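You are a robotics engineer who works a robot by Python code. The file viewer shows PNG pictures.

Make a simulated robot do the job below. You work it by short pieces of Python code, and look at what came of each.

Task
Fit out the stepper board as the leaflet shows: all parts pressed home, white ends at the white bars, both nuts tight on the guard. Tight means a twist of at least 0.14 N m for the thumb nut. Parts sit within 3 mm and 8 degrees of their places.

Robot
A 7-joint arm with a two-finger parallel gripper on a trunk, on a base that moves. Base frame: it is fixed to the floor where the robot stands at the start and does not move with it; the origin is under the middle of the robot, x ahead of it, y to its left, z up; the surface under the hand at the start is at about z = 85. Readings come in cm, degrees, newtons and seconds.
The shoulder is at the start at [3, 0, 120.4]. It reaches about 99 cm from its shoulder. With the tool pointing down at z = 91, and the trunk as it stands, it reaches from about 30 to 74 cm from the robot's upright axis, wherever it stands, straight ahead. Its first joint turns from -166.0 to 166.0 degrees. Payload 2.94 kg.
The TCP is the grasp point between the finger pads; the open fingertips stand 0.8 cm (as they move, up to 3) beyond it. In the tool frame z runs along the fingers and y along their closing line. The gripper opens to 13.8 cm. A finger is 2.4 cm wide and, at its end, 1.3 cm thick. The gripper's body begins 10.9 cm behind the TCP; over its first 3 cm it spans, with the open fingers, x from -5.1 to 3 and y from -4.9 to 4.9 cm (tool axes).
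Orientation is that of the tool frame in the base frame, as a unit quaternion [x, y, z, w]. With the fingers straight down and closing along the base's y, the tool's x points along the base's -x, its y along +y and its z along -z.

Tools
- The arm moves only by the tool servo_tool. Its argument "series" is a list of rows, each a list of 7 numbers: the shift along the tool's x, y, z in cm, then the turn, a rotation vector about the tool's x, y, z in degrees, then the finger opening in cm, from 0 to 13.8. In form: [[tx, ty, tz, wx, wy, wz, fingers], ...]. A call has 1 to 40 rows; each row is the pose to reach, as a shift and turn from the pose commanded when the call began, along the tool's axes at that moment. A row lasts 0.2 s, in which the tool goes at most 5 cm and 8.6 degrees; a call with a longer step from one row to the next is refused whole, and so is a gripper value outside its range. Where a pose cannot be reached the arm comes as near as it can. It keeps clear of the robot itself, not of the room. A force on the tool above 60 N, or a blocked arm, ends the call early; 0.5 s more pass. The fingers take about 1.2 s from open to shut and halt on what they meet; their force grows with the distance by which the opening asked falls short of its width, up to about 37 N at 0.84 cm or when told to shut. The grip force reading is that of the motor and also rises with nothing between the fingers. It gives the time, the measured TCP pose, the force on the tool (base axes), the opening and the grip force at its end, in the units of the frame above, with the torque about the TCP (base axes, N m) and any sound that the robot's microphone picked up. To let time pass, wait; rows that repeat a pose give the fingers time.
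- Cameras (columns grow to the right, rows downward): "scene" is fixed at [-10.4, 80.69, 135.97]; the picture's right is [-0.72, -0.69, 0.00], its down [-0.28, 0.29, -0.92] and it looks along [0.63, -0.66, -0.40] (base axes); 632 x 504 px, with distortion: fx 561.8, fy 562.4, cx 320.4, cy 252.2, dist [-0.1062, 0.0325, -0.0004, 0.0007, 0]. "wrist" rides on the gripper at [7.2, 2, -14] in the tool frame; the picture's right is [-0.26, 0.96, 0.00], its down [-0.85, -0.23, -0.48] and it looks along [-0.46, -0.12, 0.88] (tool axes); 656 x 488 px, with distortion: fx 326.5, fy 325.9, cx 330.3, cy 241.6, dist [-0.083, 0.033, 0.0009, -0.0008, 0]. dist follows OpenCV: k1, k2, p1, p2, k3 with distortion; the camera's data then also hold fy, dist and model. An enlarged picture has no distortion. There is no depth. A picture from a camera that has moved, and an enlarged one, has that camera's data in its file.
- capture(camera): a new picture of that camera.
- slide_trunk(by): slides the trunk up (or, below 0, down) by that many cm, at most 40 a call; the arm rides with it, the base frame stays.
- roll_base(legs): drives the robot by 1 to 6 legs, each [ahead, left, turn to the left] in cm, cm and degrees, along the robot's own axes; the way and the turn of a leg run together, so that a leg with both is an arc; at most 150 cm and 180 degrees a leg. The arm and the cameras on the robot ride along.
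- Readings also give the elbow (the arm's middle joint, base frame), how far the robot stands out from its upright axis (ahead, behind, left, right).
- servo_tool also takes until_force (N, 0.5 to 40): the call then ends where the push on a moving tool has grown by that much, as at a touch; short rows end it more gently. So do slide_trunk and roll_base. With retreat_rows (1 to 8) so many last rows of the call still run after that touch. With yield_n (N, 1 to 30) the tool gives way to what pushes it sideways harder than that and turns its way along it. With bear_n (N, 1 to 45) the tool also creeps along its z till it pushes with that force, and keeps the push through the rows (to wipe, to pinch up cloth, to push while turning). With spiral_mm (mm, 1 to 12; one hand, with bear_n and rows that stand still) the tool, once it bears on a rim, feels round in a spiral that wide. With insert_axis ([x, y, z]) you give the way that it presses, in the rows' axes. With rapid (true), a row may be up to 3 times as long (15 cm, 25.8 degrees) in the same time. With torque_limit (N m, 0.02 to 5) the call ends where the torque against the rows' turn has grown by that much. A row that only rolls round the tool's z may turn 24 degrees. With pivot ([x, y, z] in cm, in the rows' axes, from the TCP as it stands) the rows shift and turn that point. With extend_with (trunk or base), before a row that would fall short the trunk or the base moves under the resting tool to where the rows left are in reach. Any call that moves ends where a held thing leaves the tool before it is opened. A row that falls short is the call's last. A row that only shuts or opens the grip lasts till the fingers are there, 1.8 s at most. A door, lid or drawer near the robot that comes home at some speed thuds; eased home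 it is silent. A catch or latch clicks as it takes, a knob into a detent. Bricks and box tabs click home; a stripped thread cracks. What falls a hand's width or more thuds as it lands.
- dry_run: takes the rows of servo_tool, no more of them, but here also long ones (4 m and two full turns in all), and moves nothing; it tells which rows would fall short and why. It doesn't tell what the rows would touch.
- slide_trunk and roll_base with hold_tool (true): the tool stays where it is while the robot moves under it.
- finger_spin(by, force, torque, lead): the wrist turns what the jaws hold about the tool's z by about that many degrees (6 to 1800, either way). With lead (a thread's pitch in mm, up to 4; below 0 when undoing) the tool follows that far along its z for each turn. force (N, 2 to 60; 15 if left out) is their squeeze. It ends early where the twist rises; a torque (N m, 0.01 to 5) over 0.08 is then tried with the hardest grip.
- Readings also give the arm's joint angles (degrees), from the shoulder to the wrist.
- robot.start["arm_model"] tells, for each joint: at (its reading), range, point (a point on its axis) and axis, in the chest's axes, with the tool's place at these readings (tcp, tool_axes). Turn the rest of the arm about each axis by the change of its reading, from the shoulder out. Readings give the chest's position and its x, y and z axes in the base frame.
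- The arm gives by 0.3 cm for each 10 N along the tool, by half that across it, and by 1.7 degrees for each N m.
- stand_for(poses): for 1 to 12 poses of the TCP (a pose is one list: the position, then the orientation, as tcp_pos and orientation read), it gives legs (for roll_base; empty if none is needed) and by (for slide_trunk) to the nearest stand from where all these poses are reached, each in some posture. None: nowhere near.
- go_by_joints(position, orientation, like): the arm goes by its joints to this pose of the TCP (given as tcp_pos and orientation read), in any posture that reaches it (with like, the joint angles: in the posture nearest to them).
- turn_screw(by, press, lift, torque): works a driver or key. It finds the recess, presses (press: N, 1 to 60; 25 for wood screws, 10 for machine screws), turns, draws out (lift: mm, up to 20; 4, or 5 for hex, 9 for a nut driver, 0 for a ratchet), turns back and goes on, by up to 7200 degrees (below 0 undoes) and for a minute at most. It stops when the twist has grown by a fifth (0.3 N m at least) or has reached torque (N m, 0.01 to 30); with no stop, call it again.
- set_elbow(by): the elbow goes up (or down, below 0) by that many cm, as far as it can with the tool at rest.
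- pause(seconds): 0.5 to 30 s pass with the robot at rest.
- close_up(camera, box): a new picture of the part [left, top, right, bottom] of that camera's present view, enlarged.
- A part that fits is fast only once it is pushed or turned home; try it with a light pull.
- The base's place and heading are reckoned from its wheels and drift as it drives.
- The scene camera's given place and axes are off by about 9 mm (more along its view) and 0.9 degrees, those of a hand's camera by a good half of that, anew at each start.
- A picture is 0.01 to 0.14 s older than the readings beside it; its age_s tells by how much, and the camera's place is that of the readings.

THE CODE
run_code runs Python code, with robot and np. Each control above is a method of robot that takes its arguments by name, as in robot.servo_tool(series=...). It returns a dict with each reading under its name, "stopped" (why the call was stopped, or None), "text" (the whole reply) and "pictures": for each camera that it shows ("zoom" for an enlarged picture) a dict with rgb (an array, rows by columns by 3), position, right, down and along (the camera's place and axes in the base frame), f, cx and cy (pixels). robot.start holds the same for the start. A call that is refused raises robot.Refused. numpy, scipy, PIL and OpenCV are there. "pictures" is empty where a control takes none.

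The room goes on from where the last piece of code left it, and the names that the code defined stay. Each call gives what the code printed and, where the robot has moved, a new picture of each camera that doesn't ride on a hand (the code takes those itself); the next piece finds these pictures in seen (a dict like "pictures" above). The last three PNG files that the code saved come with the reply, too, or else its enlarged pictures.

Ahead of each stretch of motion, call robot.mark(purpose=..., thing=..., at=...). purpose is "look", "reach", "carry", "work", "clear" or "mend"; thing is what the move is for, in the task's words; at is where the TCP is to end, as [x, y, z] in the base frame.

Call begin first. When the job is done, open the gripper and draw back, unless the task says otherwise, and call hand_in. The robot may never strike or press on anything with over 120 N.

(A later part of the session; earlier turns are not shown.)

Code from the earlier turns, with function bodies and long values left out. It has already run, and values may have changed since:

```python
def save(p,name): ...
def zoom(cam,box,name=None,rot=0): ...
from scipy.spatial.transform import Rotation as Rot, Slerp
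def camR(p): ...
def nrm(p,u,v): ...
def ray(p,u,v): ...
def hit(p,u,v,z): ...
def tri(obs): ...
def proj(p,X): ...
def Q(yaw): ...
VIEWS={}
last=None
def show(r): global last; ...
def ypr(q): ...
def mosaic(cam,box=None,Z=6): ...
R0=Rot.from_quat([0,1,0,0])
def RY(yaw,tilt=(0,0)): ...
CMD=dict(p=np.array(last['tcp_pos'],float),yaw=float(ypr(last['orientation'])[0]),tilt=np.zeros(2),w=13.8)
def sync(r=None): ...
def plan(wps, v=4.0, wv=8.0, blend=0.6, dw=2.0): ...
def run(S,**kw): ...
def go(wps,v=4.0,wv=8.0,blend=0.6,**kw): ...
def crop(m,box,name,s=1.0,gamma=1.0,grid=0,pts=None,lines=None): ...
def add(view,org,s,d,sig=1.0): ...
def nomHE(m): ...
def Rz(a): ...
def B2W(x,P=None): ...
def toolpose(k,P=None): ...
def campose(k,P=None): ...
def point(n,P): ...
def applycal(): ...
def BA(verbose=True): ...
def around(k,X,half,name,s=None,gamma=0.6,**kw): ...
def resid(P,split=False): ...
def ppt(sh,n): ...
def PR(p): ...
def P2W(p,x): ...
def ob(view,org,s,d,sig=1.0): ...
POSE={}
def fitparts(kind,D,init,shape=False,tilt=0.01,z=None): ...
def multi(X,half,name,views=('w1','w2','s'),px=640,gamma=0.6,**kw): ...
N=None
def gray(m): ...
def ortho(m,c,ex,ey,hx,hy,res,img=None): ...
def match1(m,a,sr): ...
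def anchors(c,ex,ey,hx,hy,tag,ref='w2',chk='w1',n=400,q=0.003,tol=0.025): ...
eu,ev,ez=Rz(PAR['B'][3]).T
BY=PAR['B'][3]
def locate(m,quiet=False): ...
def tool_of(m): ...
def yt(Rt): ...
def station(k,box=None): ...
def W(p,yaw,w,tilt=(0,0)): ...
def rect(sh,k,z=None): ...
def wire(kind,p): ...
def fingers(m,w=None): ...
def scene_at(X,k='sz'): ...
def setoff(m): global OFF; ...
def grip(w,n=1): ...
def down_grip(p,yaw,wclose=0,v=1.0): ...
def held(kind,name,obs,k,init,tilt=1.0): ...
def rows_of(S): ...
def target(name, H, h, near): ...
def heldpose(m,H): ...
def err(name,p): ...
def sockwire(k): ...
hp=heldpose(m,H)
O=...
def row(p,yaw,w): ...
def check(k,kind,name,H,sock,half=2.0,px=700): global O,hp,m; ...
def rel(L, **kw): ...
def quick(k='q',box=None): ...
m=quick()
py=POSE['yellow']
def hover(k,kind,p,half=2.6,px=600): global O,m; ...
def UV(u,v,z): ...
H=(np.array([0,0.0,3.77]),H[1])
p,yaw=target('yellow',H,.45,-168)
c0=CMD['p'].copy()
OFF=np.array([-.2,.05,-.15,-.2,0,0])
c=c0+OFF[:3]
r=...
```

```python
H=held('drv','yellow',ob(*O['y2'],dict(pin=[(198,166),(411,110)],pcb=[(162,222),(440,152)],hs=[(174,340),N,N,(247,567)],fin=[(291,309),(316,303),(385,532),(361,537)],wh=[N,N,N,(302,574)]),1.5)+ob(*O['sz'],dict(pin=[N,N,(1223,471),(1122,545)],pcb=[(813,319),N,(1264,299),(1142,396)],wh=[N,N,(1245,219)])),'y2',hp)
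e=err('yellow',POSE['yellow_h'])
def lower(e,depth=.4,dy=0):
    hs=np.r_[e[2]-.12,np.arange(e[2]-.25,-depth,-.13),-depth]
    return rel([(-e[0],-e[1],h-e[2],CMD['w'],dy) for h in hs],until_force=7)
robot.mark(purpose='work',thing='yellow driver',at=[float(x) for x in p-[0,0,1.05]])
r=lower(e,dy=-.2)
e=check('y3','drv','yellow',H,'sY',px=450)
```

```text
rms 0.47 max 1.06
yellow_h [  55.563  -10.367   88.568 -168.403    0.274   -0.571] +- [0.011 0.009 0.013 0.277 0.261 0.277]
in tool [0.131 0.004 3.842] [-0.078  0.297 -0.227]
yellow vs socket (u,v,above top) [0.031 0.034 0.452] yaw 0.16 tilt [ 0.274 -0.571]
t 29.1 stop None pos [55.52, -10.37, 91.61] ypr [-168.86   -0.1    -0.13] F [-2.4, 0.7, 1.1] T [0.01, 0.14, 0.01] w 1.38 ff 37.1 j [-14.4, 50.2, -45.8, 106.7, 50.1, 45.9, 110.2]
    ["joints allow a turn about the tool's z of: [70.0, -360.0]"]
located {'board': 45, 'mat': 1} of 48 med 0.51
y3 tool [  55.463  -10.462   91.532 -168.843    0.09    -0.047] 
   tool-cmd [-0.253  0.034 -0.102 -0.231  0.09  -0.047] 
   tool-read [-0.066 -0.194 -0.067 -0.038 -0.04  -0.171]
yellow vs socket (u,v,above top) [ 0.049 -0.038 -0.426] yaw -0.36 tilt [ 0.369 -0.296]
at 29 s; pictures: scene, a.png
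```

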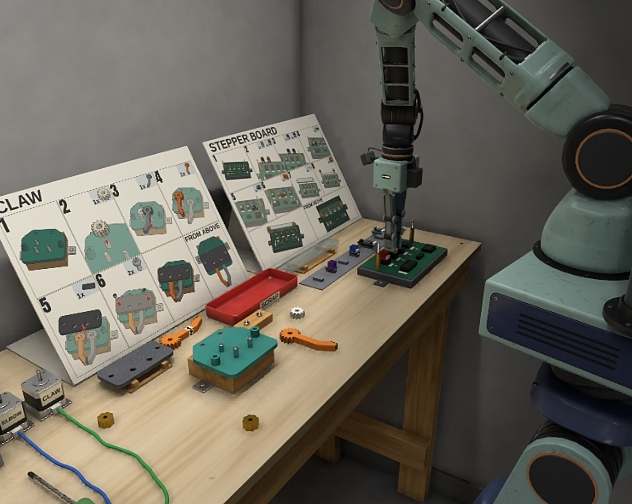

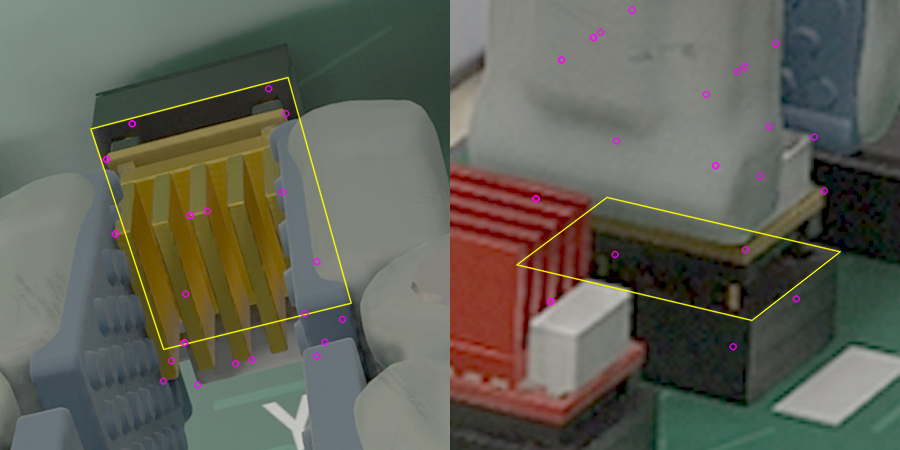

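```python
def press_pull(du=0,dv=0,d=.95,up=1.0):
    r1=rel([(du,dv,-z) for z in np.linspace(.2,d,5)],until_force=34)
    if r1['stopped'] or 'heard' not in r1['text']: print('NO SNAP / STOP'); return False
    r2=rel([(0,0,z) for z in (up*.5,up*.85,up,up)])
    return r2['wrist_force'][2]<-1.5
ok=press_pull(du=-.05); print(ok)
e=check('y4','drv','yellow',H,'sY',px=400)
```

```text
t 30.3 stop None pos [55.59, -10.31, 91.47] ypr [-168.86    0.1     0.13] F [-2.3, 1.9, 16.0] T [0.0, 0.07, -0.02] w 1.38 ff 36.5 j [-14.3, 50.2, -45.5, 107.0, 50.5, 45.2, 109.8]
    ["joints allow a turn about the tool's z of: [70.0, -360.0]", 'heard: snap']
t 31.3 stop None pos [55.53, -10.33, 91.71] ypr [-168.86    0.26   -0.32] F [-0.7, 2.5, 0.3] T [0.1, 0.06, -0.01] w 1.38 ff 36.7 j [-14.2, 49.8, -45.7, 107.0, 50.1, 45.8, 109.9]
    ["joints allow a turn about the tool's z of: [70.0, -360.0]", 'heard: pop']
False
located {'board': 46, 'mat': 1} of 50 med 0.67
y4 tool [  55.413  -10.47    91.673 -168.801    0.197   -0.308] 
   tool-cmd [-0.254  0.035 -0.012 -0.189  0.197 -0.308] 
   tool-read [-0.007 -0.199 -0.085  0.027 -0.078 -0.183]
yellow vs socket (u,v,above top) [ 0.017 -0.033 -0.285] yaw -0.31 tilt [ 0.477 -0.556]
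at 31 s; pictures: scene, a.png
```

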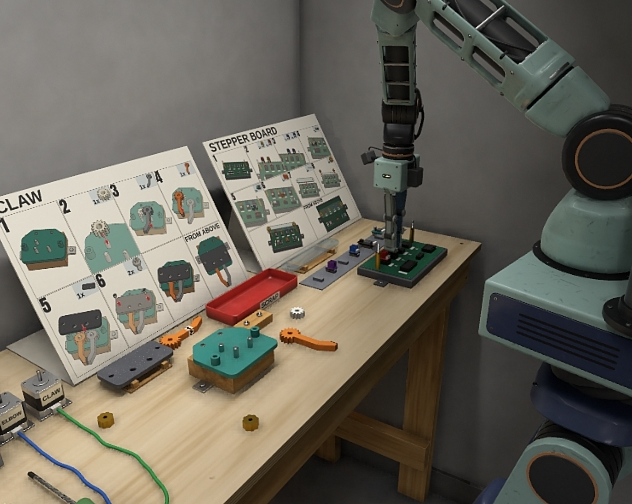

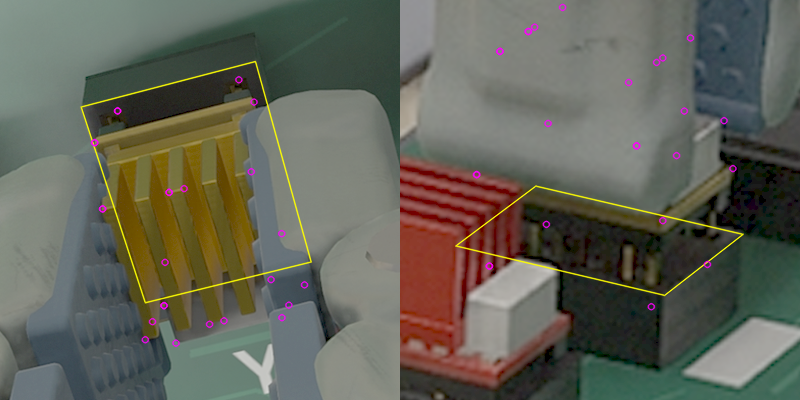

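```python
robot.mark(purpose='mend',thing='yellow driver',at=[55.4,-10.45,91.4])
r=rel([(0,.03,.3),(0,.04,.65),(0,.04,.85)])
e=check('y5','drv','yellow',H,'sY',px=400)
r=lower(e)
m=quick(); e=err('yellow',heldpose(m,H))
```

```text
t 32.2 stop None pos [55.65, -10.41, 92.51] ypr [-168.86    0.24   -0.09] F [0.7, -0.6, -0.2] T [0.02, 0.03, 0.03] w 1.38 ff 36.5 j [-14.9, 49.0, -46.6, 107.1, 49.2, 46.4, 110.6]
    ["joints allow a turn about the tool's z of: [70.0, -360.0]"]
located {'board': 44, 'mat': 1} of 49 med 0.65
y5 tool [  55.426  -10.518   92.46  -168.802   -0.13    -0.097] 
   tool-cmd [-0.233 -0.051 -0.074 -0.19  -0.13  -0.097] 
   tool-read [-0.098 -0.176 -0.064 -0.08  -0.206  0.059]
yellow vs socket (u,v,above top) [ 0.002 -0.101  0.502] yaw -0.31 tilt [ 0.15  -0.345]
t 34.1 stop None pos [55.64, -10.22, 91.73] ypr [-168.86    0.13   -0.1 ] F [0.3, 0.1, 0.1] T [-0.02, -0.01, 0.0] w 1.38 ff 36.6 j [-14.4, 49.8, -45.6, 107.1, 50.1, 45.4, 110.1]
    ["joints allow a turn about the tool's z of: [70.0, -360.0]"]
located {'board': 45, 'mat': 1} of 50 med 0.7
q tool [  55.428  -10.422   91.58  -168.82     0.109   -0.299] 
   tool-cmd [-0.209 -0.054 -0.052 -0.208  0.109 -0.299] 
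   tool-read [-0.095 -0.211 -0.036  0.012 -0.006 -0.169]
yellow vs socket (u,v,above top) [ 0.039  0.006 -0.378] yaw -0.33 tilt [ 0.389 -0.547]
at 34 s; pictures: scene, a.png
```

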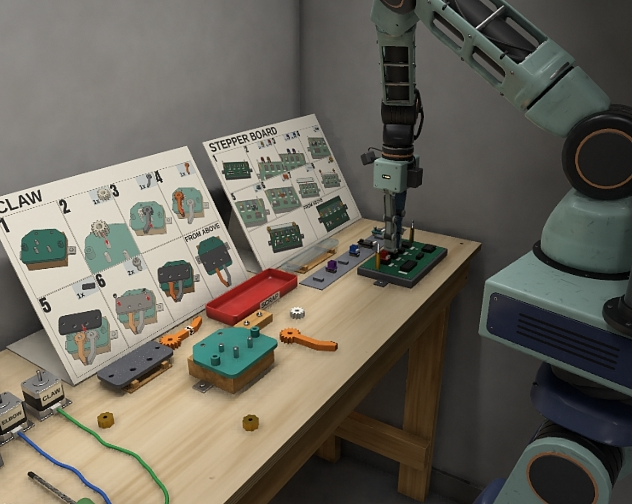

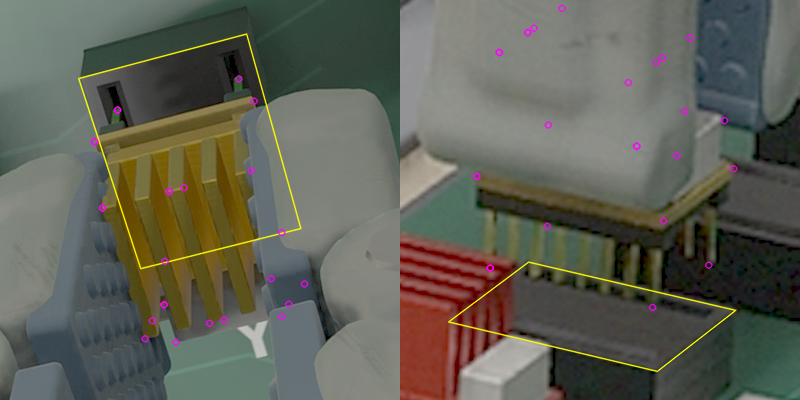

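```python
def press_pull(name,H,du=0,dv=0,d=1.15,pull=.23):
    global m
    r1=rel([(du,dv,-z) for z in np.r_[np.linspace(.2,d,5),d]],until_force=36)
    m=quick(); err(name,heldpose(m,H))
    if r1['stopped'] or 'heard' not in r1['text']: print('NO SNAP / STOP'); return False
    up=m['tool'][2]-CMD['p'][2]+pull
    r2=rel([(0,0,z) for z in (up*.45,up*.75,up*.9,up,up)])
    return 'heard' not in r2['text'] and r2['mean force'][2]<-1
ok=press_pull('yellow',H,du=-.02); print(ok)
e=check('y6','drv','yellow',H,'sY',px=400)
```

```text
t 35.5 stop None pos [55.48, -10.34, 91.42] ypr [-168.75    0.56    0.17] F [0.3, 0.0, 23.8] T [0.01, 0.06, 0.12] w 1.38 ff 37.1 j [-14.1, 50.0, -45.2, 107.3, 50.7, 44.7, 109.5]
    ["joints allow a turn about the tool's z of: [70.0, -360.0]", 'heard: snap']
located {'board': 44, 'mat': 1} of 50 med 0.61
q tool [  55.393  -10.425   91.368 -168.706   -0.16    -0.7  ] 
   tool-cmd [-0.225 -0.054  0.885 -0.094 -0.16  -0.7  ] 
   tool-read [-0.044 -0.18  -0.07   0.007 -0.075 -0.091]
yellow vs socket (u,v,above top) [ 0.027 -0.014 -0.589] yaw -0.22 tilt [ 0.121 -0.948]
t 36.6 stop None pos [55.5, -10.34, 91.42] ypr [-168.86    0.32    0.26] F [1.7, -1.8, -6.4] T [-0.07, -0.11, 0.03] w 1.38 ff 36.8 j [-14.4, 49.7, -45.4, 107.5, 50.3, 44.8, 109.9]
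    ["joints allow a turn about the tool's z of: [70.0, -360.0]"]
Traceback (most recent call last):
  File "code32", line 10, in <module>
    ok=press_pull('yellow',H,du=-.02); print(ok)
  File "code32", line 9, in press_pull
    return 'heard' not in r2['text'] and r2['mean force'][2]<-1
                                         ~~^^^^^^^^^^^^^^
KeyError: 'mean force'
at 37 s; pictures: scene, 1145_zoom.png, 1146_zoom.png, 1147_zoom.png
```

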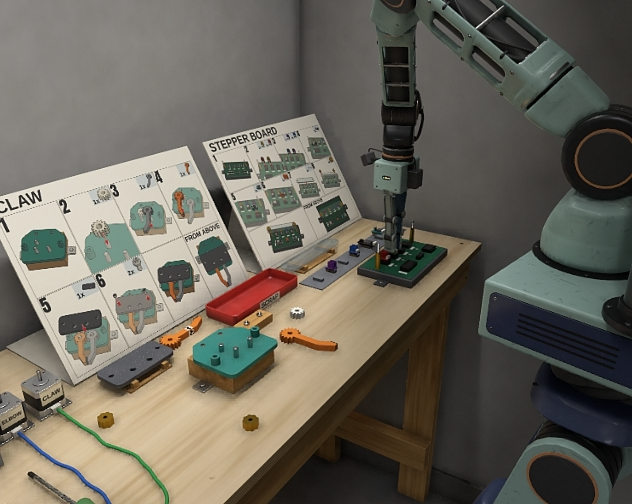

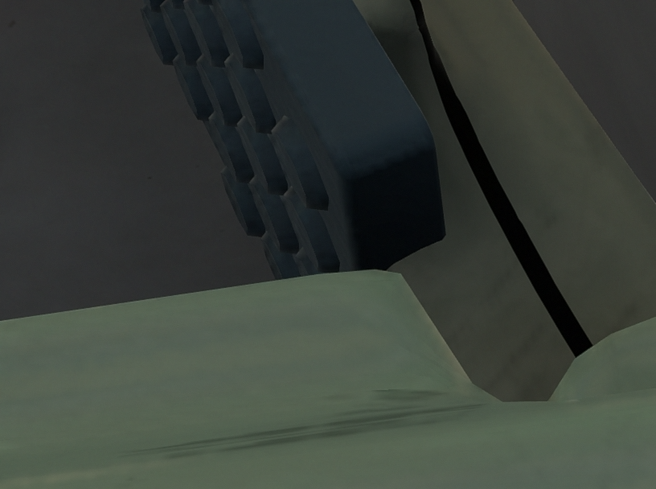

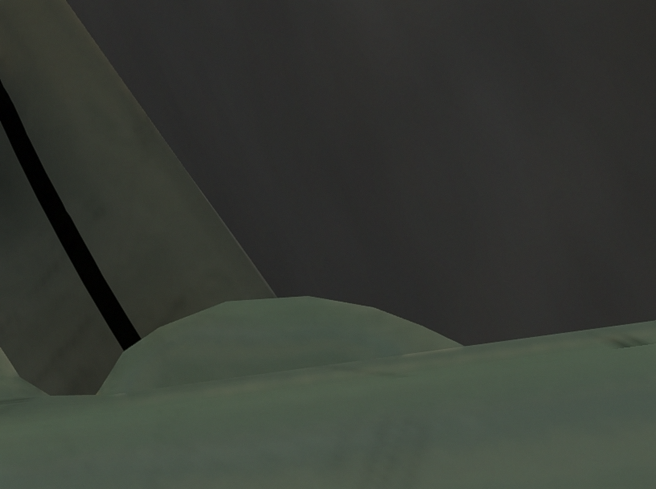

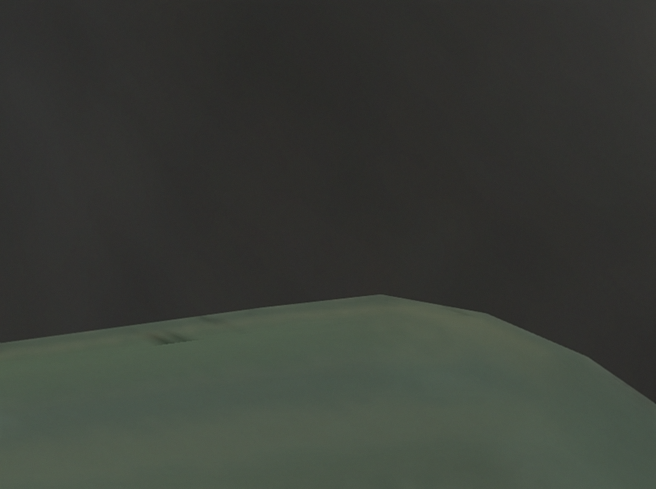

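```python
def press_pull(name,H,du=0,dv=0,d=1.15,pull=.11):
    global m
    r1=rel([(du,dv,-z) for z in np.r_[np.linspace(.2,d,5),d]],until_force=36)
    m=quick(); err(name,heldpose(m,H))
    if r1['stopped'] or 'heard' not in r1['text']: print('NO SNAP / STOP'); return False
    up=m['tool'][2]-CMD['p'][2]+pull
    r2=rel([(0,0,z) for z in (up*.45,up*.75,up*.9,up,up)])
    return 'heard' not in r2['text'] and r2['wrist_force'][2]<-1.3
def let_go(thing,w,dv=0):
    robot.mark(purpose='clear',thing=thing,at=[float(x) for x in CMD['p']+[0,0,3]])
    r=rel([(0,dv,-.12),(0,dv,-.12,w)]); assert 'heard' not in r['text']; return r
let_go('yellow driver',1.95)
pb=POSE['blue']; OFF=np.array([-.2,0,-.18,-.2,0,0]); c=CMD['p']+OFF[:3]
robot.mark(purpose='reach',thing='blue driver',at=[float(x) for x in pb[:3]+[0,0,3.78]])
r=go([W(c+[0,0,3],-168.6,1.95),W([pb[0],pb[1],94.3],-168.5,2.4),W(pb[:3]+[0,0,3.8],-168.5,2.4)],v=2.0)
assert 'heard' not in r['text'] and abs(r['wrist_force'][2])<3
hover('b1','drv',pb,px=450)
```

```text
t 37.3 stop None pos [55.32, -10.2, 91.61] ypr [-168.86    0.02   -0.23] F [0.1, -0.1, 0.3] T [-0.02, 0.02, -0.02] w 1.88 ff 0.1 j [-14.1, 49.8, -45.3, 107.4, 50.2, 45.3, 109.8]
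    ["joints allow a turn about the tool's z of: [70.0, -360.0]"]
t 39.9 stop None pos [64.62, -8.3, 89.6] ypr [-168.29   -0.01    0.11] F [-0.5, 0.2, -0.9] T [0.03, 0.02, 0.01] w 2.19 ff 0.0 j [-13.4, 59.7, -43.6, 88.2, 48.6, 52.2, 121.4]
    ["joints allow a turn about the tool's z of: [60.0, -360.0]"]
located {'board': 40, 'mat': 1, 'leaf': 1} of 49 med 0.65
b1 tool [  64.442   -8.409   89.584 -168.292   -0.054   -0.065] 
   tool-cmd [-0.18  -0.005 -0.071  0.008 -0.054 -0.065] 
   tool-read [-0.125 -0.206 -0.012 -0.043  0.064  0.008]
tool - part (u,v,z) [ 0.018 -0.009  3.909]
at 40 s; pictures: scene, a.png
```

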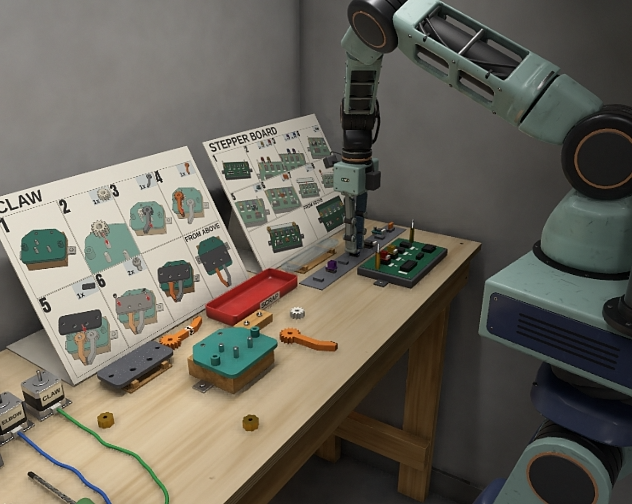

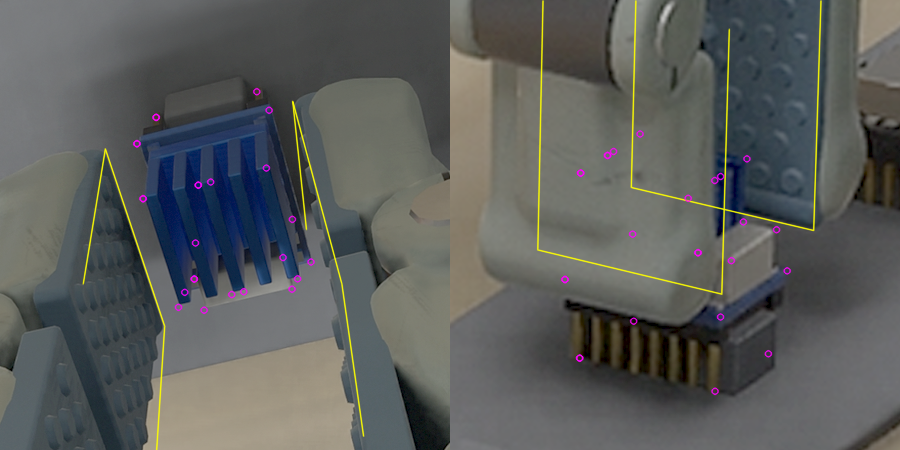

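```python
r=grip(0); assert 1.2<r['width']<1.5
H=(np.array([0.02,0.0,3.9]),(R0.inv()).as_matrix())
p,yaw=target('blue',H,.45,-168)
robot.mark(purpose='carry',thing='blue driver',at=[float(x) for x in p-[0,0,.45]])
OFF=np.array([-.27,.03,-.1,-.1,0,0]); c=CMD['p']+OFF[:3]
r=go([W(c+[0,0,4.9],yaw,0),W([p[0],p[1],95],yaw,0),W(p,yaw,0)],v=1.8)
e=check('b2','drv','blue',H,'sZ')
```

```text
t 40.7 stop None pos [64.61, -8.29, 89.6] ypr [-168.29   -0.01    0.11] F [0.5, 0.8, 0.3] T [0.0, 0.01, -0.03] w 1.38 ff 37.0 j [-13.4, 59.7, -43.6, 88.2, 48.6, 52.2, 121.4]
    ['mean force: [-0.02, 0.16, 0.17]', "joints allow a turn about the tool's z of: [60.0, -360.0]"]
t 43.5 stop None pos [56.53, -13.96, 92.47] ypr [-168.64    0.11    0.01] F [0.2, -0.2, -0.4] T [0.0, 0.03, 0.01] w 1.38 ff 36.6 j [-9.9, 51.2, -46.1, 102.2, 48.5, 48.6, 108.9]
    ["joints allow a turn about the tool's z of: [70.0, -360.0]"]
located {'board': 32} of 38 med 1.39
b2 tool [  56.412  -14.032   92.396 -168.593    0.108    0.109] 
   tool-cmd [-0.092 -0.063 -0.17  -0.128  0.108  0.109] 
   tool-read [-0.091 -0.22  -0.079 -0.01   0.064  0.207]
blue vs socket (u,v,above top) [ 0.15  -0.118  0.38 ] yaw -0.03 tilt [0.108 0.109]
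at 43 s; pictures: scene, a.png
```

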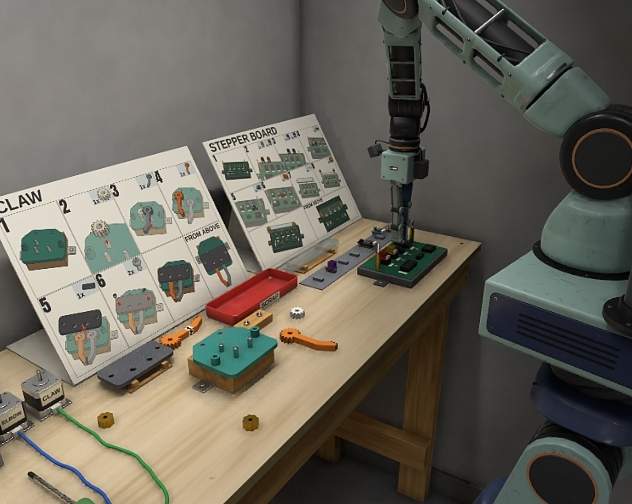

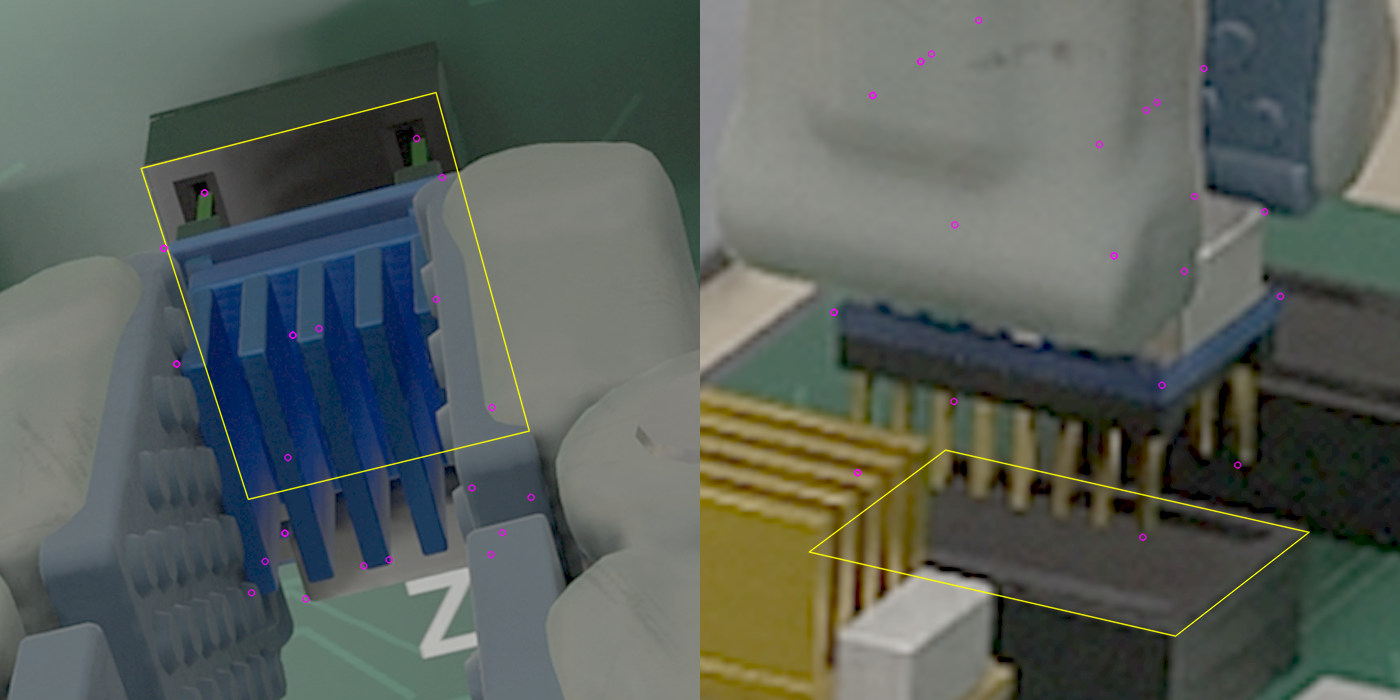

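```python
H=held('drv','blue',ob(*O['b2'],dict(pin=[(207,193),(419,138)],pcb=[(172,250)],hs=[(188,369)],fin=[(301,340),(326,334),(391,564),(367,570)],wh=[N,N,N,(308,603)]),1.5)+ob(*O['sz'],dict(pin=[N,N,(1250,461),(1152,532)],pcb=[(839,311),N,(1287,293),(1168,385)],wh=[N,N,(1269,210)])),'b2',hp)
e=err('blue',POSE['blue_h'])+[0,.015,0]
robot.mark(purpose='work',thing='blue driver',at=[float(x) for x in p-[0,0,1.05]])
r=lower(e)
e=check('b3','drv','blue',H,'sZ',px=450)
```

```text
rms 0.67 max 1.63
blue_h [  56.412  -14.04    88.508 -169.186    0.396   -0.272] +- [0.011 0.009 0.014 0.312 0.266 0.281]
in tool [0.005 0.017 3.889] [-0.594  0.428 -0.211]
blue vs socket (u,v,above top) [ 0.135 -0.135  0.391] yaw -0.62 tilt [ 0.396 -0.272]
t 45.5 stop stopped in row 7: the force on the tool changed by as much as was asked; the commanded pose now lies on the row's line, as far along as the tool got pos [56.27, -13.66, 92.12] ypr [-168.64    0.23    0.02] F [0.7, -0.6, 1.2] T [0.0, 0.03, -0.01] w 1.38 ff 36.7 j [-10.0, 51.2, -45.7, 102.9, 48.8, 47.9, 108.5]
    ["joints allow a turn about the tool's z of: [70.0, -360.0]", "stopped in row 7: the force on the tool changed by as much as was asked; the commanded pose now lies on the row's line, as far along as the tool got"]
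located {'board': 30, 'mat': 1} of 33 med 1.06
b3 tool [  56.129  -13.82    92.002 -168.658    0.235   -0.026] 
   tool-cmd [-0.141 -0.16  -0.118 -0.022  0.213  0.202] 
   tool-read [-0.04  -0.198 -0.061 -0.121  0.242  0.096]
blue vs socket (u,v,above top) [-0.089  0.136 -0.003] yaw -0.69 tilt [ 0.523 -0.407]
at 46 s; pictures: scene, a.png
```

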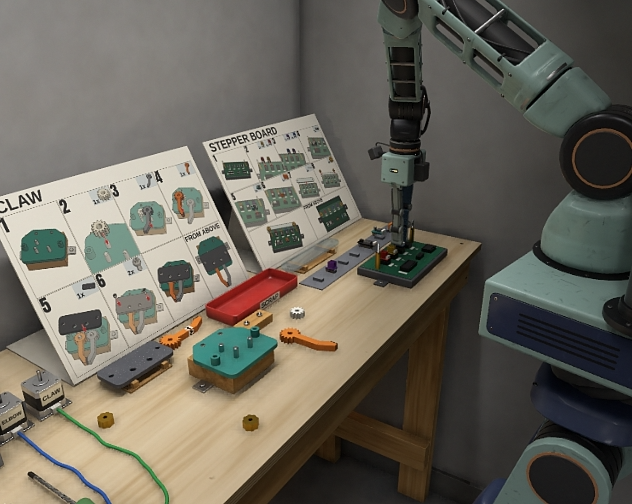

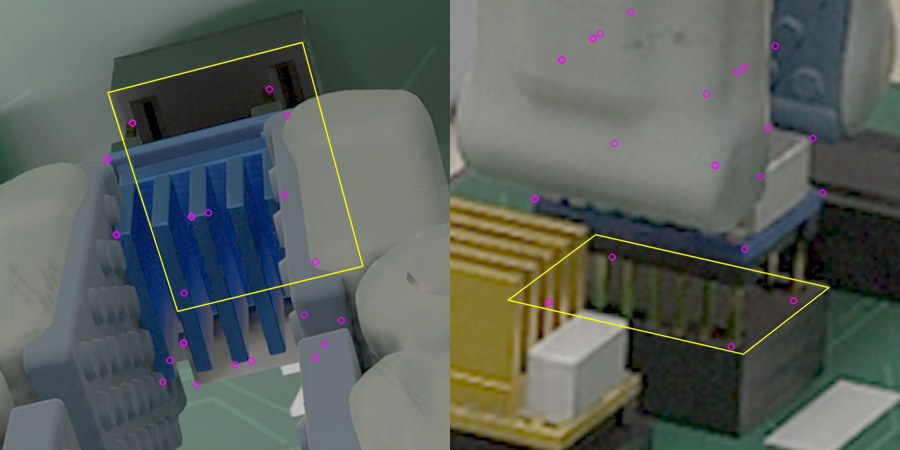

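```python
cm=VIEWS['b2']['cmd']; e0=np.array([.135,-.12,0])
CMD.update(p=np.r_[(cm[:3]-eu*e0[0]-ev*e0[1])[:2],92.08],yaw=float(cm[3]),tilt=np.zeros(2))
def sync(r=None):
    r=r or last
    if "row's line" in (r['stopped'] or ''): CMD['p'][2]=r['tcp_pos'][2]+.02; print('   (z taken from the reading; xy diff',CMD['p'][:2]-r['tcp_pos'][:2],')'); 
    if "row's line" not in (r['stopped'] or '') or np.linalg.norm(CMD['p']-r['tcp_pos'])>.45:
        y=yt(Rot.from_quat(r['orientation']).as_matrix()); CMD.update(p=np.array(r['tcp_pos'],float),yaw=float(y[0]),tilt=y[1:]); print('   (full sync)')
r=rel([(.05,-.06,-.03,0,.15),(.09,-.12,-.08,0,.3),(.09,-.17,-.16,0,.3),(.09,-.13,-.28,0,.3),(.09,-.11,-.38,0,.3)])
e=check('b4','drv','blue',H,'sZ',px=400)
```

```text
t 46.8 stop None pos [56.33, -13.8, 91.72] ypr [-168.64    0.11    0.01] F [0.1, -0.1, -0.7] T [-0.04, -0.01, 0.01] w 1.38 ff 37.0 j [-9.6, 51.7, -45.4, 102.5, 49.1, 47.7, 108.4]
    ["joints allow a turn about the tool's z of: [70.0, -360.0]"]
located {'board': 31} of 33 med 0.67
b4 tool [  56.271  -13.977   91.673 -168.641    0.162    0.076] 
   tool-cmd [-0.186 -0.009 -0.027 -0.475  0.162  0.076] 
   tool-read [-0.038 -0.293 -0.049 -0.081  0.157  0.16 ]
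blue vs socket (u,v,above top) [ 0.011 -0.05  -0.333] yaw -0.67 tilt [ 0.45  -0.305]
at 47 s; pictures: scene, a.png
```

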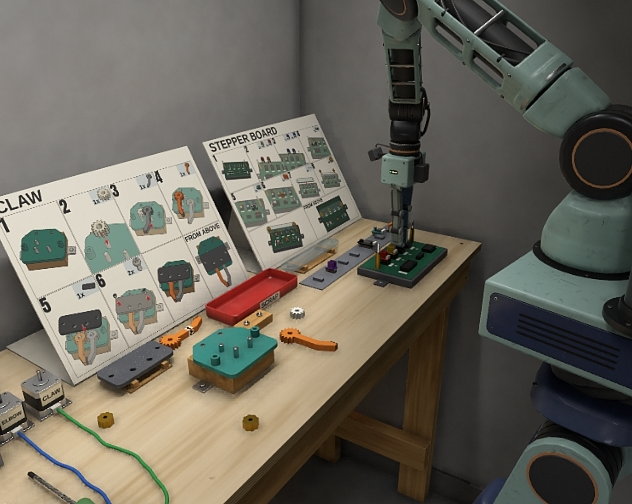

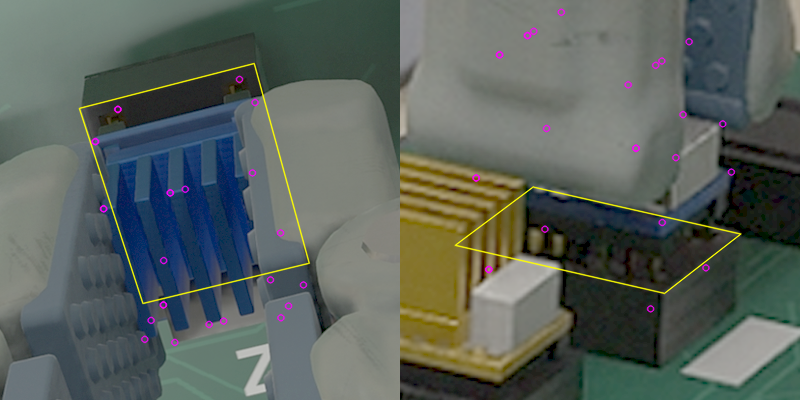

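```python
ok=press_pull('blue',H,dv=.02,d=1.15); print(ok)
e=check('b5','drv','blue',H,'sZ',px=400)
```

```text
t 48.2 stop None pos [56.26, -13.78, 91.58] ypr [-168.64    0.44    0.16] F [1.5, 2.2, 21.4] T [0.05, 0.05, -0.03] w 1.38 ff 37.3 j [-9.2, 52.0, -45.0, 102.5, 49.6, 47.3, 108.0]
    ["joints allow a turn about the tool's z of: [70.0, -360.0]", 'heard: snap']
located {'board': 33} of 37 med 0.93
q tool [  56.263  -13.964   91.42  -168.637    0.216   -0.332] 
   tool-cmd [-0.19  -0.015  0.87  -0.472  0.216 -0.332] 
   tool-read [ 0.004 -0.276 -0.096 -0.02   0.271  0.049]
blue vs socket (u,v,above top) [ 0.034 -0.037 -0.586] yaw -0.67 tilt [ 0.503 -0.712]
t 49.3 stop None pos [56.27, -13.79, 91.58] ypr [-168.64    0.24   -0.09] F [2.0, 0.0, 0.2] T [0.03, -0.09, 0.02] w 1.38 ff 36.2 j [-9.3, 51.8, -45.0, 102.6, 49.3, 47.4, 108.1]
    ["joints allow a turn about the tool's z of: [70.0, -360.0]"]
False
located {'board': 29, 'mat': 1} of 36 med 0.85
b5 tool [  56.266  -13.983   91.421 -168.668    0.423   -0.248] 
   tool-cmd [-0.187 -0.035 -0.109 -0.503  0.423 -0.248] 
   tool-read [ 0.037 -0.234 -0.113 -0.152  0.292 -0.088]
blue vs socket (u,v,above top) [ 0.03  -0.042 -0.584] yaw -0.7 tilt [ 0.71  -0.629]
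at 49 s; pictures: scene, a.png
```

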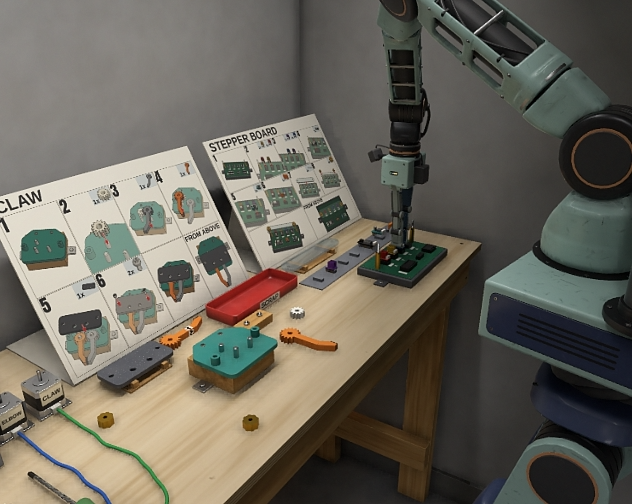

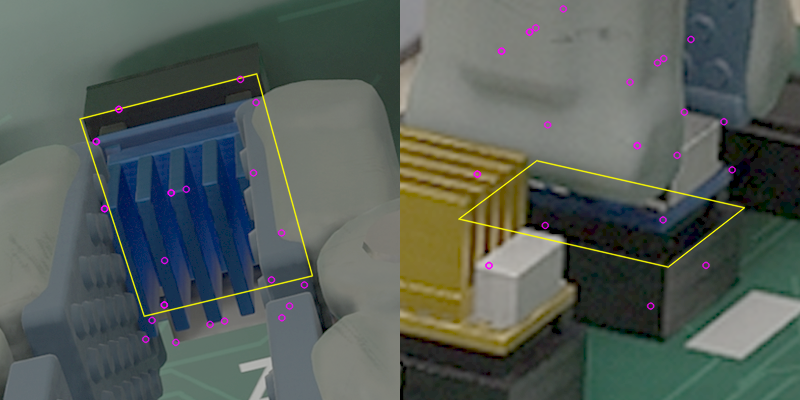

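```python
def pull_more(n=3):
    for i in range(n):
        r=rel([(0,0,.09),(0,0,.09)])
        if 'heard' in r['text']: return False
        if r.get('mean force',r['wrist_force'])[2]<-1.3: return True
    return False
print(pull_more())
```

```text
t 49.8 stop None pos [56.27, -13.78, 91.58] ypr [-168.64    0.34    0.03] F [2.3, 0.3, -2.7] T [-0.03, -0.12, -0.01] w 1.38 ff 36.3 j [-9.4, 51.6, -45.0, 102.8, 49.4, 47.1, 108.0]
    ["joints allow a turn about the tool's z of: [70.0, -360.0]"]
True
at 50 s; pictures: scene
```

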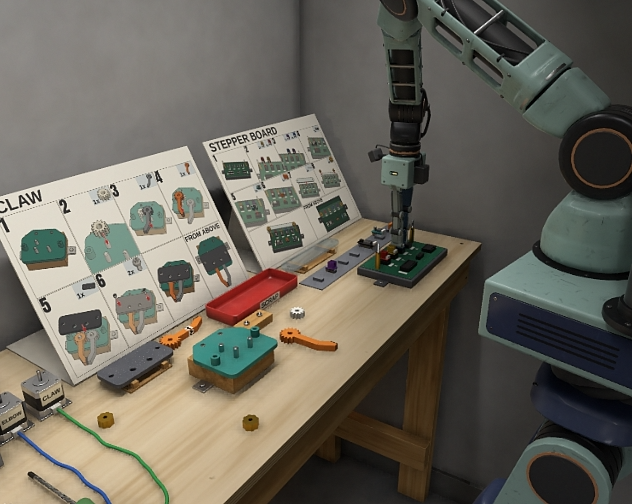

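```python
let_go('blue driver',1.95)
pp=POSE['purple']; OFF=np.array([-.2,0,-.15,-.25,0,0]); c=CMD['p']+OFF[:3]
robot.mark(purpose='reach',thing='purple driver',at=[float(x) for x in pp[:3]+[0,0,3.9]])
r=go([W(c+[0,0,3.3],-168.6,1.95),W([pp[0],pp[1],94.6],-168.6,2.4),W(pp[:3]+[0,0,3.9],-168.6,2.4)],v=2.0)
assert 'heard' not in r['text'] and abs(r['wrist_force'][2])<3
hover('p1','drv',pp,px=450)
```

```text
t 50.5 stop None pos [56.17, -13.97, 91.58] ypr [-168.07    0.33    0.15] F [0.0, -0.2, 0.1] T [0.01, 0.02, -0.02] w 1.87 ff 0.1 j [-9.2, 51.5, -44.9, 103.1, 49.3, 46.9, 107.3]
    ["joints allow a turn about the tool's z of: [70.0, -360.0]"]
t 53.8 stop None pos [62.55, 1.56, 89.93] ypr [-168.64   -0.02    0.23] F [-0.2, -0.1, 0.0] T [0.0, 0.01, 0.0] w 2.19 ff 0.0 j [-25.5, 55.4, -43.1, 97.2, 49.0, 48.0, 128.5]
    ["joints allow a turn about the tool's z of: [50.0, -360.0]"]
located {'board': 46, 'leaf': 1} of 55 med 0.66
p1 tool [  62.452    1.407   89.859 -168.549   -0.05    -0.072] 
   tool-cmd [-0.195  0.012  0.141 -0.199 -0.05  -0.072] 
   tool-read [-0.097 -0.161 -0.024  0.055  0.2   -0.017]
tool - part (u,v,z) [0.007 0.01  4.191]
at 54 s; pictures: scene, a.png
```

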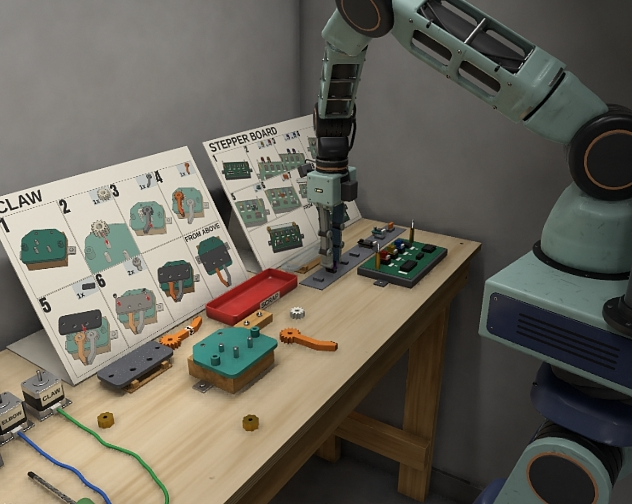

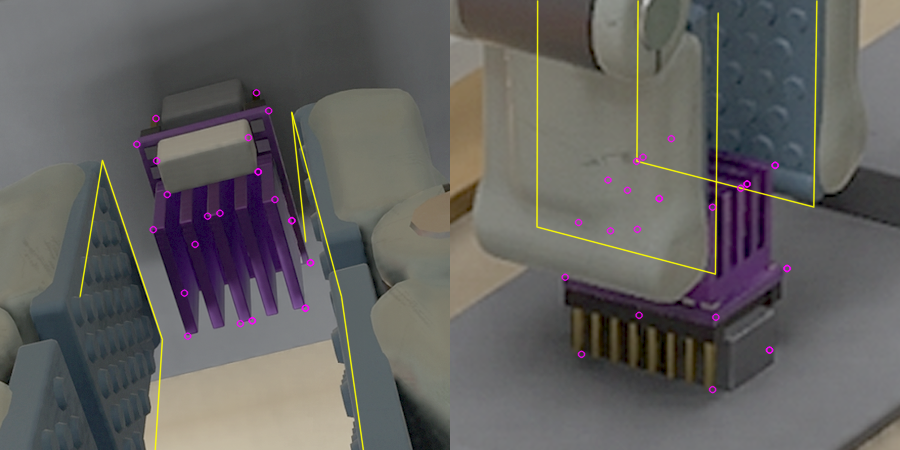

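```python
r=rel([(0,0,-.22),(0,0,-.22,0)]); assert 1.2<r['width']<1.5
H=(np.array([0.02,0.0,3.97]),(R0.inv()*Rot.from_euler('z',180,degrees=True)).as_matrix())
p,yaw=target('purple',H,.5,11); print(p,yaw)
OFF=np.array([-.08,-.08,-.05,-.25,0,0]); c=CMD['p']+OFF[:3]
S=plan([W(c+[0,0,3.0],-168.6,0),W(UV(11,9.5,96.6),-135,0),W([p[0],p[1],96.8],yaw-6,0),W(p+[0,0,2.6],yaw,0),W(p,yaw,0)],v=1.6,wv=8.3)
print(len(S),robot.dry_run(series=rows_of(S))['text'])
robot.mark(purpose='carry',thing='purple driver',at=[float(x) for x in p-[0,0,.5]])
r=run(S)
e=check('p2','drv','purple',H,'sA')
```

```text
t 54.7 stop None pos [62.58, 1.42, 89.6] ypr [-168.64   -0.01    0.11] F [0.0, 0.0, 0.4] T [0.0, 0.02, 0.03] w 1.4 ff 36.0 j [-25.3, 55.6, -42.9, 97.3, 49.3, 47.7, 128.4]
    ["joints allow a turn about the tool's z of: [50.0, -360.0]"]
[ 56.986 -17.458  92.586] 11.43482180318847
28 every row is in reach
t 60.7 stop None pos [56.88, -17.39, 92.66] ypr [11.59 -0.1  -0.13] F [0.1, 1.0, -0.7] T [-0.02, 0.01, -0.03] w 1.4 ff 36.9 j [21.3, 42.7, -7.6, 98.2, 8.2, 39.6, -44.8]
    ["joints allow a turn about the tool's z of: [260.0, -180.0]"]
located {'board': 77, 'sock': 3, 'leaf': 22} of 107 med 0.4
p2 tool [ 56.798 -17.411  92.516  11.59   -0.025  -0.091] 
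   tool-cmd [-0.269 -0.034 -0.121 -0.095 -0.025 -0.091] 
   tool-read [ 0.004 -0.014 -0.124 -0.032  0.027 -0.028]
purple vs socket (u,v,above top) [-0.17   0.08   0.429] yaw 0.15 tilt [-0.025 -0.091]
at 61 s; pictures: scene, a.png
```

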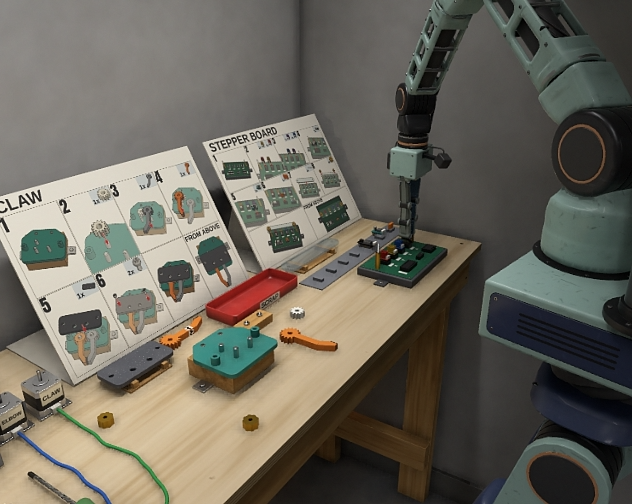

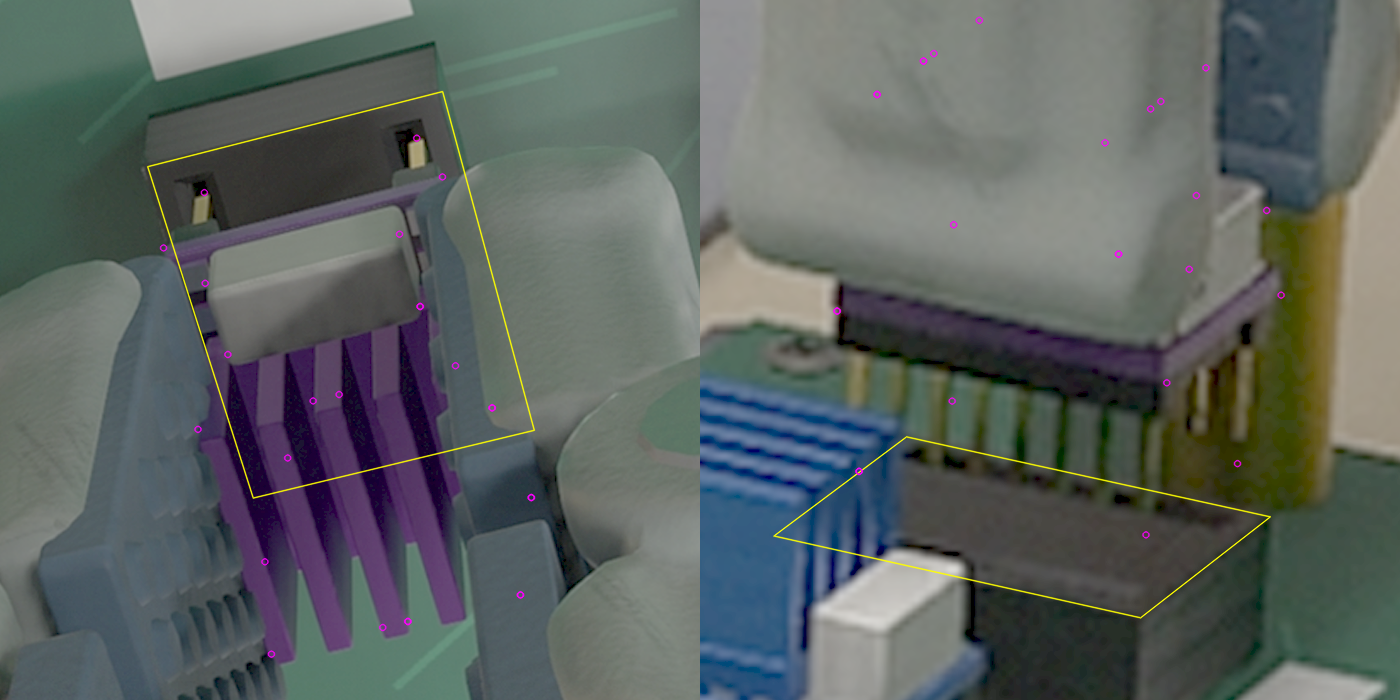

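```python
H=held('drv','purple',ob(*O['p2'],dict(pin=[N,N,(204,196),(416,142)],pcb=[N,N,(167,254)],wh=[(426,314),(232,365),(208,290),(405,240)],hs=[N,(275,665),(201,443)],fin=[(412,633),(387,639),(317,412),(342,406)]),1.5)+ob(*O['sz'],dict(pin=[N,N,(1242,440),(1153,514)],pcb=[(840,283),N,(1282,268),(1166,354)],wh=[N,N,(1266,186)])),'p2',hp)
e=err('purple',POSE['purple_h'])+[.04,.01,0]
def lower(e,depth=.22,dy=0):
    hs=np.r_[e[2]-.12,np.arange(e[2]-.27,-depth+.05,-.13),-depth]
    return rel([(-e[0],-e[1],h-e[2],CMD['w'],dy) for h in hs],until_force=9)
robot.mark(purpose='work',thing='purple driver',at=[float(x) for x in p-[0,0,1.2]])
r=lower(e)
e=check('p3','drv','purple',H,'sA',px=400)
```

```text
rms 0.5 max 1.2
purple_h [  56.747  -17.404   88.703 -168.519   -0.375    0.558] +- [0.011 0.011 0.017 0.311 0.306 0.32 ]
in tool [0.054 0.02  3.813] [179.891  -0.706   0.214]
purple vs socket (u,v,above top) [-0.204  0.1    0.586] yaw 0.05 tilt [-0.375  0.558]
t 62.3 stop None pos [56.92, -17.35, 91.96] ypr [11.48 -0.09 -0.24] F [-0.7, -0.7, 2.3] T [0.0, -0.01, -0.04] w 1.4 ff 36.5 j [21.3, 43.6, -7.5, 97.9, 8.3, 38.9, -44.7]
    ["joints allow a turn about the tool's z of: [260.0, -180.0]"]
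located {'board': 75, 'sock': 3, 'leaf': 18} of 101 med 0.39
p3 tool [ 56.97  -17.427  91.874  11.547  -0.103  -0.192] 
   tool-cmd [-0.279  0.026  0.044 -0.138 -0.103 -0.192] 
   tool-read [ 0.003 -0.061 -0.076  0.014  0.002 -0.043]
purple vs socket (u,v,above top) [-0.032  0.044 -0.055] yaw 0.0 tilt [-0.452  0.458]
at 62 s; pictures: scene, a.png
```

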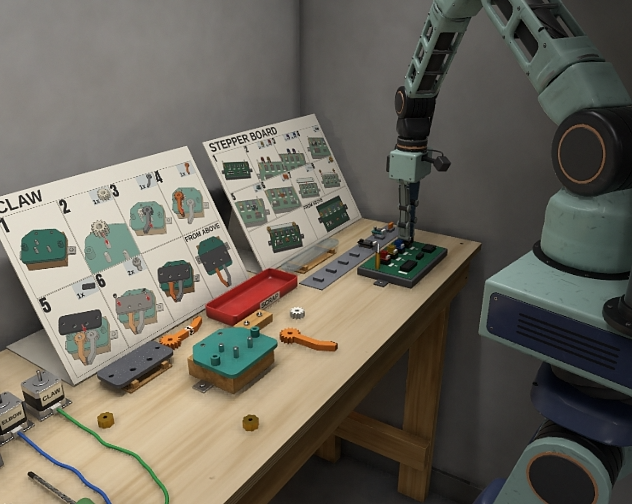

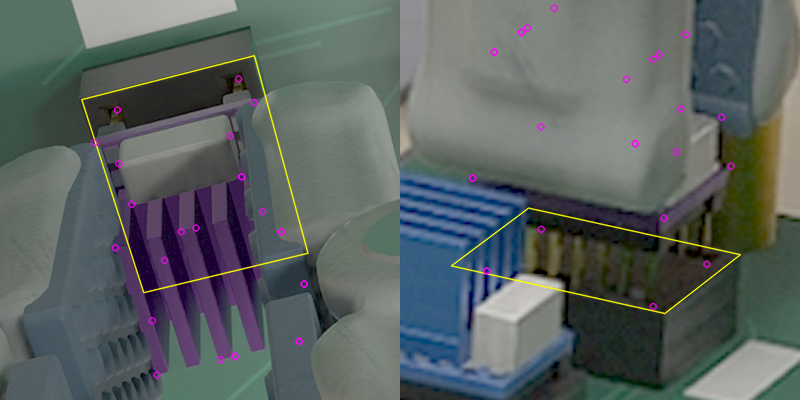

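```python
r=rel([(.03,-.05,-.03),(.035,-.06,-.13),(.035,-.05,-.25)])
e=check('p4','drv','purple',H,'sA',px=400)
if e[2]<-.25 and abs(r['wrist_force'][2])<4:
    ok=press_pull('purple',H,d=1.15,pull=.14); print(ok)
    e=check('p5','drv','purple',H,'sA',px=400)
```

```text
t 63.2 stop None pos [57.16, -17.41, 91.69] ypr [11.48  0.11  0.01] F [-2.5, 0.4, 0.4] T [-0.02, 0.09, -0.02] w 1.4 ff 37.1 j [21.3, 44.2, -7.5, 97.4, 8.3, 39.1, -44.6]
    ["joints allow a turn about the tool's z of: [260.0, -180.0]"]
located {'board': 75, 'sock': 3, 'mat': 2, 'leaf': 17} of 103 med 0.43
p4 tool [ 57.006 -17.471  91.544  11.521   0.031   0.07 ] 
   tool-cmd [-0.288  0.024 -0.036 -0.164  0.031  0.07 ] 
   tool-read [-0.042 -0.03  -0.061 -0.015  0.039  0.012]
purple vs socket (u,v,above top) [-0.022  0.006 -0.385] yaw -0.02 tilt [-0.318  0.72 ]
t 64.6 stop None pos [57.08, -17.45, 91.5] ypr [11.48 -0.13  0.1 ] F [-4.3, 1.6, 22.1] T [0.09, 0.1, 0.01] w 1.4 ff 37.3 j [21.6, 44.5, -7.3, 97.4, 8.4, 38.6, -44.9]
    ["joints allow a turn about the tool's z of: [260.0, -180.0]", 'heard: snap']
located {'board': 75, 'sock': 3, 'mat': 2, 'leaf': 16} of 102 med 0.45
q tool [ 56.972 -17.49   91.358  11.611  -0.029  -0.245] 
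   tool-cmd [-0.321  0.004  0.928 -0.074 -0.029 -0.245] 
   tool-read [-0.084 -0.064 -0.082  0.072 -0.045 -0.079]
purple vs socket (u,v,above top) [-0.039 -0.015 -0.571] yaw 0.07 tilt [-0.379  0.405]
t 65.7 stop None pos [57.1, -17.45, 91.5] ypr [11.71  0.11  0.01] F [-2.6, -1.2, -2.9] T [-0.01, 0.09, 0.08] w 1.4 ff 36.9 j [21.4, 44.3, -7.4, 97.4, 8.2, 39.0, -44.7]
    ["joints allow a turn about the tool's z of: [260.0, -180.0]"]
True
located {'board': 72, 'sock': 3, 'mat': 2, 'leaf': 15} of 101 med 0.42
p5 tool [ 56.989 -17.494  91.358  11.69    0.024   0.191] 
   tool-cmd [-0.304  0.001 -0.14   0.006  0.024  0.191] 
   tool-read [-0.04  -0.013 -0.119 -0.009 -0.001  0.036]
purple vs socket (u,v,above top) [-0.051 -0.013 -0.571] yaw 0.15 tilt [-0.327  0.84 ]
at 66 s; pictures: scene, a.png
```

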